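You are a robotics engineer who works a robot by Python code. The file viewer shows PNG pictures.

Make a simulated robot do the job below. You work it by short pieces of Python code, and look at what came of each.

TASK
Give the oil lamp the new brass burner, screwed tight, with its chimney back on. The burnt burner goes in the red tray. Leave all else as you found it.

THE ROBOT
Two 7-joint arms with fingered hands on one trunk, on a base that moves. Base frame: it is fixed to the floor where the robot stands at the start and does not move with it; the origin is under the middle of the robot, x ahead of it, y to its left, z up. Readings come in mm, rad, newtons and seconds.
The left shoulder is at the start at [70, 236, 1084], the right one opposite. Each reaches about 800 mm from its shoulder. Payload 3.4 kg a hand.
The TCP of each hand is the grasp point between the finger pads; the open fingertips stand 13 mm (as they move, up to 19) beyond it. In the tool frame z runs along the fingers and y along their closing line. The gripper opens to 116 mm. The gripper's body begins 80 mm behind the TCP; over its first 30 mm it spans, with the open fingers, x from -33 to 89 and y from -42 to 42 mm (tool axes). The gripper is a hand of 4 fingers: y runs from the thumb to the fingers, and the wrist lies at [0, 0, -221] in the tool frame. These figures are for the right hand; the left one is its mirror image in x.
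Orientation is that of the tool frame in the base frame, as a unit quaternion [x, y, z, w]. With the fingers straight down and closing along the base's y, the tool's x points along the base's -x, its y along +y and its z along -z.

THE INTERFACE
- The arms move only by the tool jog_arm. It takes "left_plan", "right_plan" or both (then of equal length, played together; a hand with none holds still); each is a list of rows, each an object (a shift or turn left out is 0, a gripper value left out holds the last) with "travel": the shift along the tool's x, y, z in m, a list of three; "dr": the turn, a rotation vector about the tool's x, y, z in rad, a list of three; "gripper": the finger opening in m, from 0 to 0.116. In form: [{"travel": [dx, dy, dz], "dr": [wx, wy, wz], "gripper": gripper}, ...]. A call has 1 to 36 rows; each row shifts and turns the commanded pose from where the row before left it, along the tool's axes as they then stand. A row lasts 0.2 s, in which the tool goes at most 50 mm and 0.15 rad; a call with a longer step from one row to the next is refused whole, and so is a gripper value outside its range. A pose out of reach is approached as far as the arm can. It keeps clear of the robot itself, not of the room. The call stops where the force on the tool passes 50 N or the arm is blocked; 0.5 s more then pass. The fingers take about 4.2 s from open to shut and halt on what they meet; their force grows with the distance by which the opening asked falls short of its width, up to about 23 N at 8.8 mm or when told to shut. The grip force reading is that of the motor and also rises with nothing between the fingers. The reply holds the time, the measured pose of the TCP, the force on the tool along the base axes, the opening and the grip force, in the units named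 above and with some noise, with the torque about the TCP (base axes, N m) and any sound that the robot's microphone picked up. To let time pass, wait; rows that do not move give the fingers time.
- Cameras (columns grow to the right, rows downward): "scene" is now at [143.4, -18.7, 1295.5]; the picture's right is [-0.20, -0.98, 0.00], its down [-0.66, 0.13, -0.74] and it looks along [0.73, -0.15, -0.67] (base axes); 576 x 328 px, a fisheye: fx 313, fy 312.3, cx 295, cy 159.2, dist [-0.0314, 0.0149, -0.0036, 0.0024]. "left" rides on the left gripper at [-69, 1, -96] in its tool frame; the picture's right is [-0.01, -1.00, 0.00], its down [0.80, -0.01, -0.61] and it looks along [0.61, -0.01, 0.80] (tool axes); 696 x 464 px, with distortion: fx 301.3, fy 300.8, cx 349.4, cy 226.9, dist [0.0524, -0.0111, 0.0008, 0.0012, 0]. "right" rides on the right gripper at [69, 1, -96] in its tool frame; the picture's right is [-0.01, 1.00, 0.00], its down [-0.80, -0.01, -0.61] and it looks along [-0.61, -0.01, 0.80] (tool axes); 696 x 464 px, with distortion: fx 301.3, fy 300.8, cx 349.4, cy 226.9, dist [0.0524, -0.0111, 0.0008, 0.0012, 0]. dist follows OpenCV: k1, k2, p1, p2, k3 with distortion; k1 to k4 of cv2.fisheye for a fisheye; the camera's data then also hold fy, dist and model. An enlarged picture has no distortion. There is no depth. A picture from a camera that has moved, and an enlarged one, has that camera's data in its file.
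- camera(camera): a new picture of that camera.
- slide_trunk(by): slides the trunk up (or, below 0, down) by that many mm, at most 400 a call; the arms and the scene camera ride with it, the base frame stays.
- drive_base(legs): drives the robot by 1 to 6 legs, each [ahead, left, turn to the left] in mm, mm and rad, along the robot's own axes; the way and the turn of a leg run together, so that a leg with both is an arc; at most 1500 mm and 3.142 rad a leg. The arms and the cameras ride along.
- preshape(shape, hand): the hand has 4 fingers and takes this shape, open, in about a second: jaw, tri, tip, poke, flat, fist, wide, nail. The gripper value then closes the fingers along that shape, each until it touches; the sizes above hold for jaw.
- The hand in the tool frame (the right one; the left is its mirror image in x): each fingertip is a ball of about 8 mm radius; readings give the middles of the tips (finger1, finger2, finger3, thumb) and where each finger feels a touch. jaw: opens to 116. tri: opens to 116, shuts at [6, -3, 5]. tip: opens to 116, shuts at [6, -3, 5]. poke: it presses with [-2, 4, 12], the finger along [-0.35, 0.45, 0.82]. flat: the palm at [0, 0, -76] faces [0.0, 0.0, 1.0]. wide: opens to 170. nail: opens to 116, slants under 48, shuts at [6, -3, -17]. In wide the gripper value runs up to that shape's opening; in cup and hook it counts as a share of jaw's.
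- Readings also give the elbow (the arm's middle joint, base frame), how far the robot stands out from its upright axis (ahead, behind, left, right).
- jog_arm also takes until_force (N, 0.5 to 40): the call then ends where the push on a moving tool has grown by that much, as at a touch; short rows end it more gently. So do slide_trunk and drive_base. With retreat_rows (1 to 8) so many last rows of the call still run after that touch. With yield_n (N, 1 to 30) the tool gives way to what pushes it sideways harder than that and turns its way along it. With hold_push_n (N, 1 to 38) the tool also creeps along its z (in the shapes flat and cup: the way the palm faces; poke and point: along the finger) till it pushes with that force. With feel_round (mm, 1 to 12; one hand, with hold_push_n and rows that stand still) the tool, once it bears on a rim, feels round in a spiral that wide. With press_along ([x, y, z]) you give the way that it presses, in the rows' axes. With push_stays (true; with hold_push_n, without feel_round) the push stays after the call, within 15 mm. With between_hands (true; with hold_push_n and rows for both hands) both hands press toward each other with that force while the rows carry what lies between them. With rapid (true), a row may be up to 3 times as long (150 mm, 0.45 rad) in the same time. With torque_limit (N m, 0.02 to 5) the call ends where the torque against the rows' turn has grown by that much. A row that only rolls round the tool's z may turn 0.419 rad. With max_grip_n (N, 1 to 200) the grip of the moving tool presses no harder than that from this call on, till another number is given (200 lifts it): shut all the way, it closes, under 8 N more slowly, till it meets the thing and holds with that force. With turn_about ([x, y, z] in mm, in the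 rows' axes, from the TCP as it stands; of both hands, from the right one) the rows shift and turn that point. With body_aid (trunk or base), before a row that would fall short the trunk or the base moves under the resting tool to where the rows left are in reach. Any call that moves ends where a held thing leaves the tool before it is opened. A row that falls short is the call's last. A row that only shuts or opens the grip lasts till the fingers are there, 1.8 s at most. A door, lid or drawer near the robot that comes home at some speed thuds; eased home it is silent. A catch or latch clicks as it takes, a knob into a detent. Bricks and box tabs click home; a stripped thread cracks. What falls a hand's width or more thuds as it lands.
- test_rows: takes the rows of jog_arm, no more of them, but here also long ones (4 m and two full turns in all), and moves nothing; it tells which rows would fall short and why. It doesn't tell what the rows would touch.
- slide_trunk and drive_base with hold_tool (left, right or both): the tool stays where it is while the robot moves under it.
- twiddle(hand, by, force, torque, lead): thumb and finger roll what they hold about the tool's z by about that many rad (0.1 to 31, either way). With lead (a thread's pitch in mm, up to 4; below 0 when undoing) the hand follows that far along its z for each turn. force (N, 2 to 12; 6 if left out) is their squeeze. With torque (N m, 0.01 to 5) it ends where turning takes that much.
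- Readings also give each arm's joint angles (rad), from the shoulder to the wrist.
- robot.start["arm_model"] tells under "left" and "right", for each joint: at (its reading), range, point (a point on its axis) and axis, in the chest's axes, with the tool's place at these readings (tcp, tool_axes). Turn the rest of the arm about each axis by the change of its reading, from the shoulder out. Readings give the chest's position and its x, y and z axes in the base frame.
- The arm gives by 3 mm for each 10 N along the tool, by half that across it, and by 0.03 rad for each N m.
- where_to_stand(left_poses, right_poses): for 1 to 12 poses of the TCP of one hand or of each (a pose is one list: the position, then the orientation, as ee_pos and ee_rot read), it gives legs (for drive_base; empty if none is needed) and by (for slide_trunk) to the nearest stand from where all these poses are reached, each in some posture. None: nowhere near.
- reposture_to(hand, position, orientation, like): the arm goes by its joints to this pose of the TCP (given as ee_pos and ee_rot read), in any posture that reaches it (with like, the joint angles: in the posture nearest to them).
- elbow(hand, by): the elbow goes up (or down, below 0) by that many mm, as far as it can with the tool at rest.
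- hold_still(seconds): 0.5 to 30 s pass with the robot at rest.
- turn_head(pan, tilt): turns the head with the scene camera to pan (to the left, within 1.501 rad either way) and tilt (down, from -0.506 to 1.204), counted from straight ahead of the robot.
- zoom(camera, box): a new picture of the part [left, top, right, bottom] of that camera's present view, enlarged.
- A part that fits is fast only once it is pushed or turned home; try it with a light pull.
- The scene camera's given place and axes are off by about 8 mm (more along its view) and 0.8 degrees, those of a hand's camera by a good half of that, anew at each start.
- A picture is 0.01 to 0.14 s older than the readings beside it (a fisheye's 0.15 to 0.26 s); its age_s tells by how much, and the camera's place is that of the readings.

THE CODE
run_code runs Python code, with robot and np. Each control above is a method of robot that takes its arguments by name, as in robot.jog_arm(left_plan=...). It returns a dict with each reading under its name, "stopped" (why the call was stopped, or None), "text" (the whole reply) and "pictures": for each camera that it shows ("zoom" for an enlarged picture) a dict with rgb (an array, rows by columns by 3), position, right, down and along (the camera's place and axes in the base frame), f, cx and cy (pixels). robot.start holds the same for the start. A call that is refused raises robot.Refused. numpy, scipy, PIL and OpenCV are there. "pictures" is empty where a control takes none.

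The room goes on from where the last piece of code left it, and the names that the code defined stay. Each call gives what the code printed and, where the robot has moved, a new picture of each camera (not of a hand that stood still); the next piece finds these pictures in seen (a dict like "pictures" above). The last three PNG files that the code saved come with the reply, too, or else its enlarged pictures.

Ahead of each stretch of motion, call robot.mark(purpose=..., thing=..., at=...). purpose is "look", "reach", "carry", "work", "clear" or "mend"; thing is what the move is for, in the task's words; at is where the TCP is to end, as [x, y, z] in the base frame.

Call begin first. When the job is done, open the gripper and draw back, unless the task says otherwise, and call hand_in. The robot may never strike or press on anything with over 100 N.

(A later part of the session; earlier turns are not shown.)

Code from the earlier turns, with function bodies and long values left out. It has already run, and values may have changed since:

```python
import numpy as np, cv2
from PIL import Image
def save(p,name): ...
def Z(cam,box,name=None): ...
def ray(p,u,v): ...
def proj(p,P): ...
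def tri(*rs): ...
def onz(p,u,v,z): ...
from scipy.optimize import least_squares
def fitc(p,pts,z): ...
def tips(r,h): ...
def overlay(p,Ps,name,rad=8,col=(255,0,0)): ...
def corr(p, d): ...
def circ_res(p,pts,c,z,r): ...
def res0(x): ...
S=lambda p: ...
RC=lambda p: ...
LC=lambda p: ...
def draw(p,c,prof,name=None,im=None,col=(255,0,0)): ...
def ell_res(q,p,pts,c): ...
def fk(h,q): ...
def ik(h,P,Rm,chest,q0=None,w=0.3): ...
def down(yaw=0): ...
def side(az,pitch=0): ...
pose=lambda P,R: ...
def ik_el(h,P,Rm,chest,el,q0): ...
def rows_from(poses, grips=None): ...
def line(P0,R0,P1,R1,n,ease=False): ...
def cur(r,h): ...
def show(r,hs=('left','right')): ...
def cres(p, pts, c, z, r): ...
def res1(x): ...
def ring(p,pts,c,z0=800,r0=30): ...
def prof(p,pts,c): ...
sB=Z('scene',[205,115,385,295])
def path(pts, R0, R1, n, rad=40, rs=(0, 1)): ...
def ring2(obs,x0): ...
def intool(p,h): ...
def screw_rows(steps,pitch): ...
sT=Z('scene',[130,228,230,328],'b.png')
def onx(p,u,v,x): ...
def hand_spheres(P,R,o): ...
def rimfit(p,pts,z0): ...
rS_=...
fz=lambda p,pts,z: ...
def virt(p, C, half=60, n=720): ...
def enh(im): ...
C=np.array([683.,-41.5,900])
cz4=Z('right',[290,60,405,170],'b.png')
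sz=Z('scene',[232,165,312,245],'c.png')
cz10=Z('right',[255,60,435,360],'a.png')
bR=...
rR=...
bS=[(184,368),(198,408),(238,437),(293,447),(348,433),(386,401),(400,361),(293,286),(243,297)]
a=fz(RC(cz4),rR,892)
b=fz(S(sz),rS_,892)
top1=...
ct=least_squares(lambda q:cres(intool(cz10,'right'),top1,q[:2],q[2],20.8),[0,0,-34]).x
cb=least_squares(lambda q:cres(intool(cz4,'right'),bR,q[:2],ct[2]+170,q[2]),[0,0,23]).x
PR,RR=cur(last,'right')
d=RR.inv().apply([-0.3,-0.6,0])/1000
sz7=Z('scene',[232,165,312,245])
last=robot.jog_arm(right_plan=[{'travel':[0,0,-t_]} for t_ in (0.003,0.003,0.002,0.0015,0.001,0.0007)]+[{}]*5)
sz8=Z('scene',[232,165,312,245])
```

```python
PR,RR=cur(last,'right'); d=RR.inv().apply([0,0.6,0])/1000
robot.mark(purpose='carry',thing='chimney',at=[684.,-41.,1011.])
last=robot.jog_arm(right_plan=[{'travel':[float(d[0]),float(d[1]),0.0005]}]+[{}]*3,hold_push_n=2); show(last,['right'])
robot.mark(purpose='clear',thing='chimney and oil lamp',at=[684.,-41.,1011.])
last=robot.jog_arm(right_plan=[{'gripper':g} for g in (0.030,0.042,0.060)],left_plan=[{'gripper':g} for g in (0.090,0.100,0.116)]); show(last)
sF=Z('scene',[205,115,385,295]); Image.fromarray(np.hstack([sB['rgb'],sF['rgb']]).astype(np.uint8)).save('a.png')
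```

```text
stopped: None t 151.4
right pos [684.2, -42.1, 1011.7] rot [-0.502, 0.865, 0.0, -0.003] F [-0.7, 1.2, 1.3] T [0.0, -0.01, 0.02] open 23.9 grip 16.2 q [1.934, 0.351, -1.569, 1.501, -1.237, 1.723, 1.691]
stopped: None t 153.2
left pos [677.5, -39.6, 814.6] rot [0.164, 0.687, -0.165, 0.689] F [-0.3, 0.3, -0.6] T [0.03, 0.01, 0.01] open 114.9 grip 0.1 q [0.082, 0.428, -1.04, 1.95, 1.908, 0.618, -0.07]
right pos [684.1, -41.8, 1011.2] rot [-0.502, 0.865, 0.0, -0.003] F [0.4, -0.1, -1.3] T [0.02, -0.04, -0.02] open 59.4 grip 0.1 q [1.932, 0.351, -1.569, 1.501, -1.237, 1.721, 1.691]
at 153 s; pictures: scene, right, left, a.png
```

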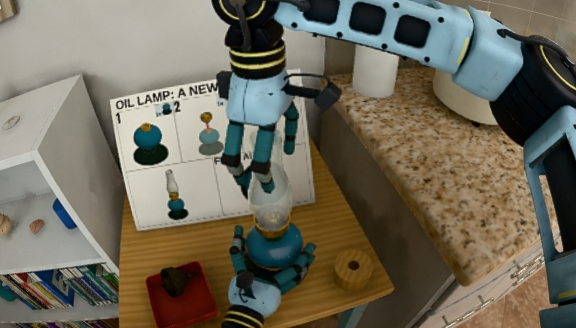

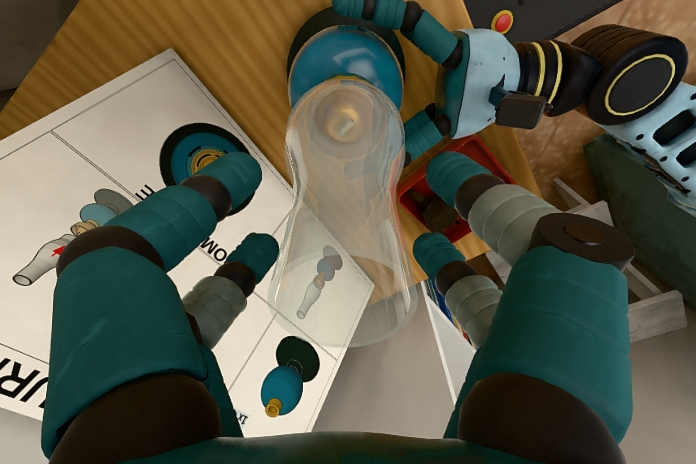

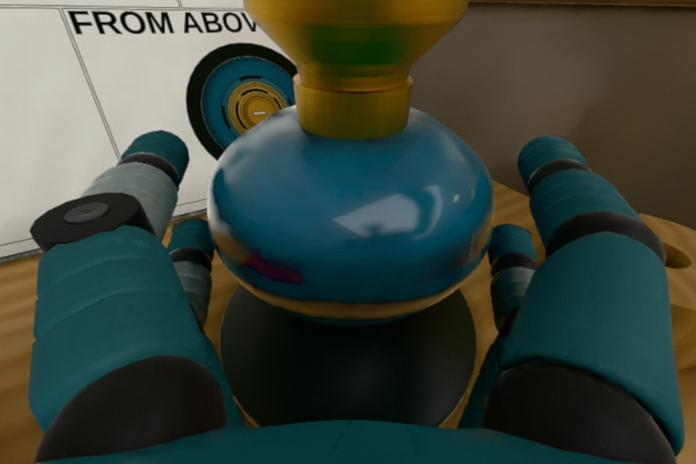

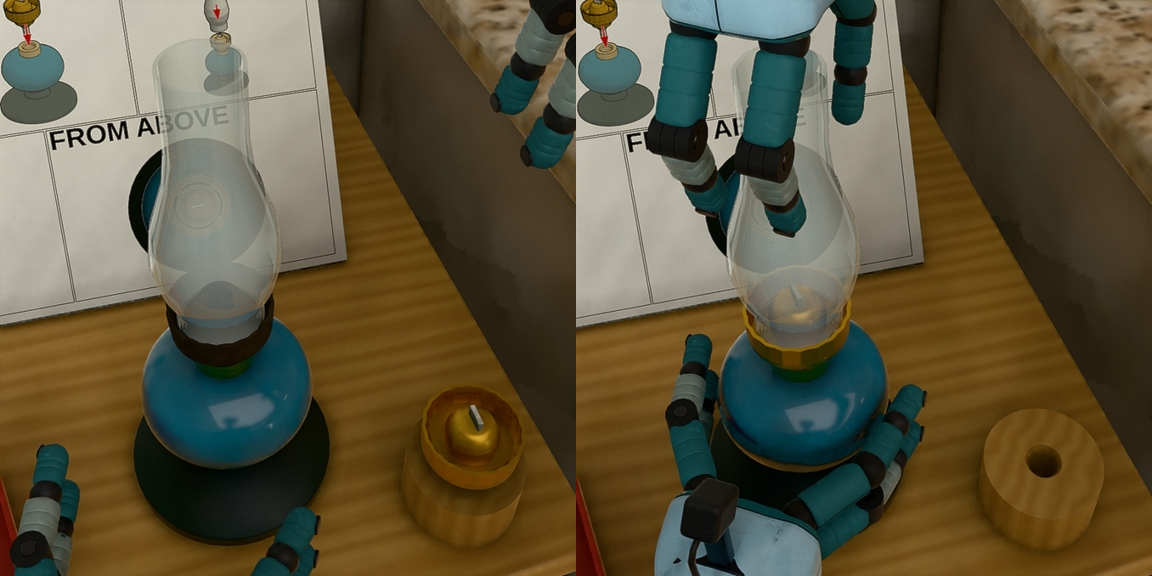

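```python
PL,RL=cur(last,'left'); PR,RR=cur(last,'right'); dz=RL.apply([0,0,1]); dz[2]=0
n=14; Re=np.array([610.,-215,1095]); Le=PL-130*dz+[0,0,20]
lp=path([PL,PL-65*dz,Le],RL,RL,n,rad=25); rp=path([PR,PR+[0,0,84],Re],RR,RR,n,rad=22)
lrows=rows_from(lp); rrows=rows_from(rp,list(np.linspace(60,116,n+1)[1:]))
t=robot.test_rows(left_plan=lrows,right_plan=rrows)['text']; print(t)
if t.startswith('every'):
    robot.mark(purpose='clear',thing='chimney and oil lamp',at=[float(v) for v in Re])
    last=robot.jog_arm(left_plan=lrows,right_plan=rrows); show(last)
    sF=Z('scene',[205,115,385,295]); Image.fromarray(np.hstack([sB['rgb'],sF['rgb']]).astype(np.uint8)).save('a.png')
    sT3=Z('scene',[130,228,230,328]); Image.fromarray(np.hstack([sT['rgb'],sT3['rgb']]).astype(np.uint8)).save('b.png')
    lF=Z('left',[230,0,470,270],'c.png')
```

```text
every row is in reach
left fingertips at the last pose, as now bent (base frame): [[596.0, 75.0, 853.0], [597.0, 75.0, 815.0], [537.0, -43.0, 815.0], [536.0, -42.0, 853.0]]
right fingertips at the last pose, as now bent (base frame): [[566.0, -212.0, 1090.0], [585.0, -179.0, 1090.0], [650.0, -217.0, 1090.0], [632.0, -250.0, 1090.0]]
stopped: None t 156.6
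left pos [562.9, 17.9, 835.4] rot [0.164, 0.687, -0.164, 0.688] F [-0.1, 0.3, 0.1] T [-0.01, 0.0, 0.02] open 115.0 grip 0.1 q [-0.22, 0.75, -1.098, 2.314, 1.648, 0.761, 0.04]
right pos [608.1, -214.5, 1094.1] rot [-0.502, 0.865, 0.0, -0.003] F [0.1, 0.0, -0.3] T [0.01, -0.03, -0.03] open 114.5 grip 0.1 q [2.208, 0.93, -1.576, 1.862, -1.037, 1.932, 1.546]
at 157 s; pictures: scene, right, left, a.png, b.png, c.png
```

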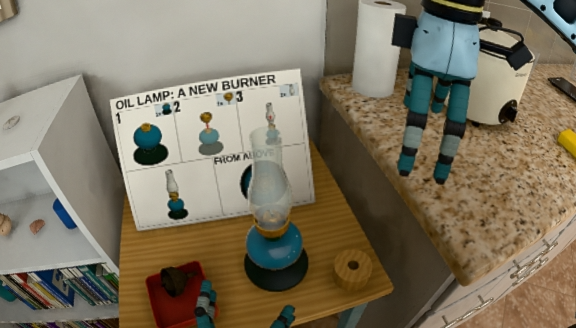

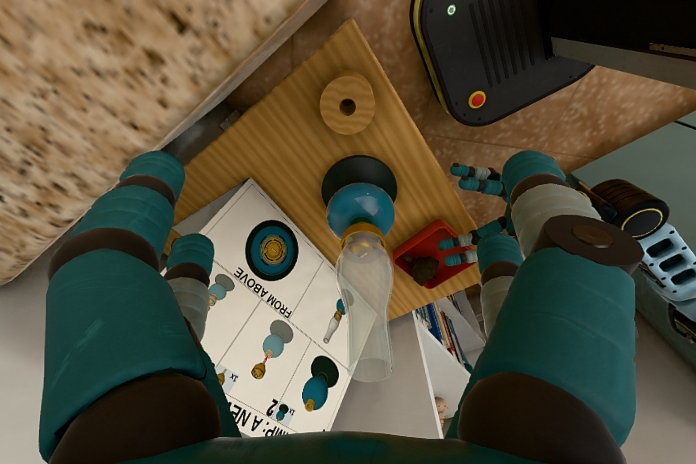

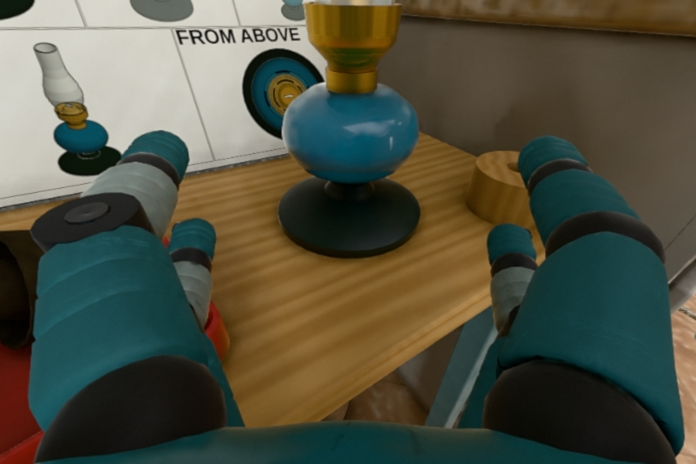

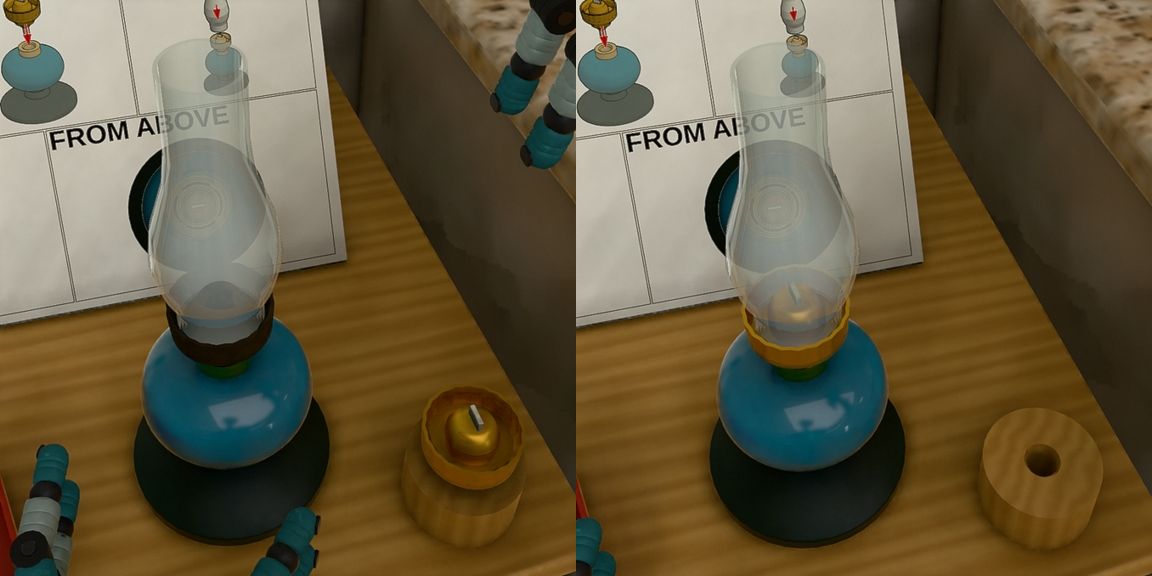

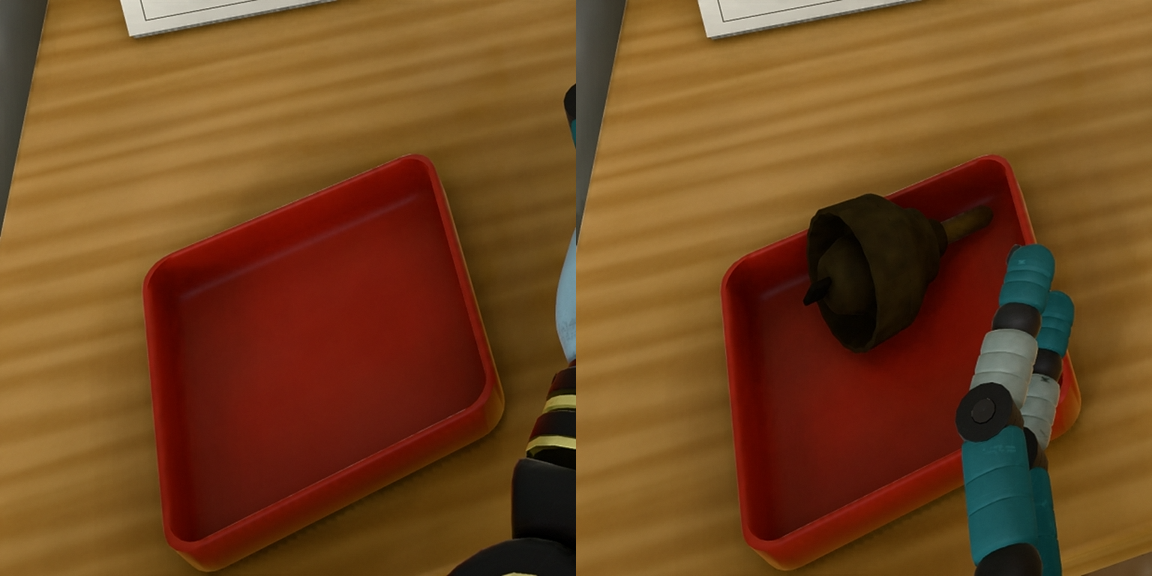

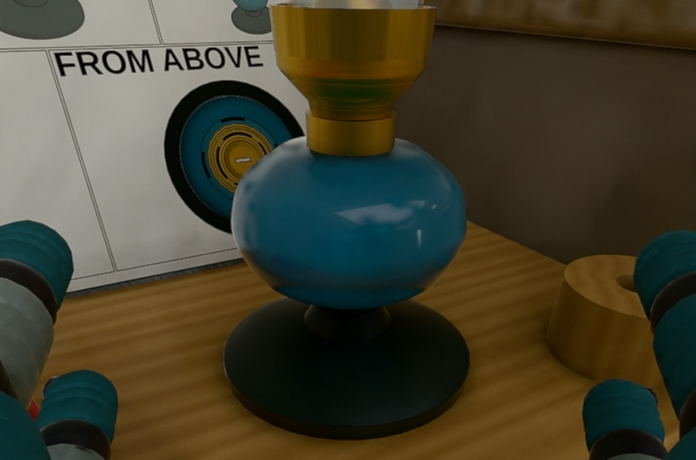

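Request:
hand_in()

```text
Handed in.
```

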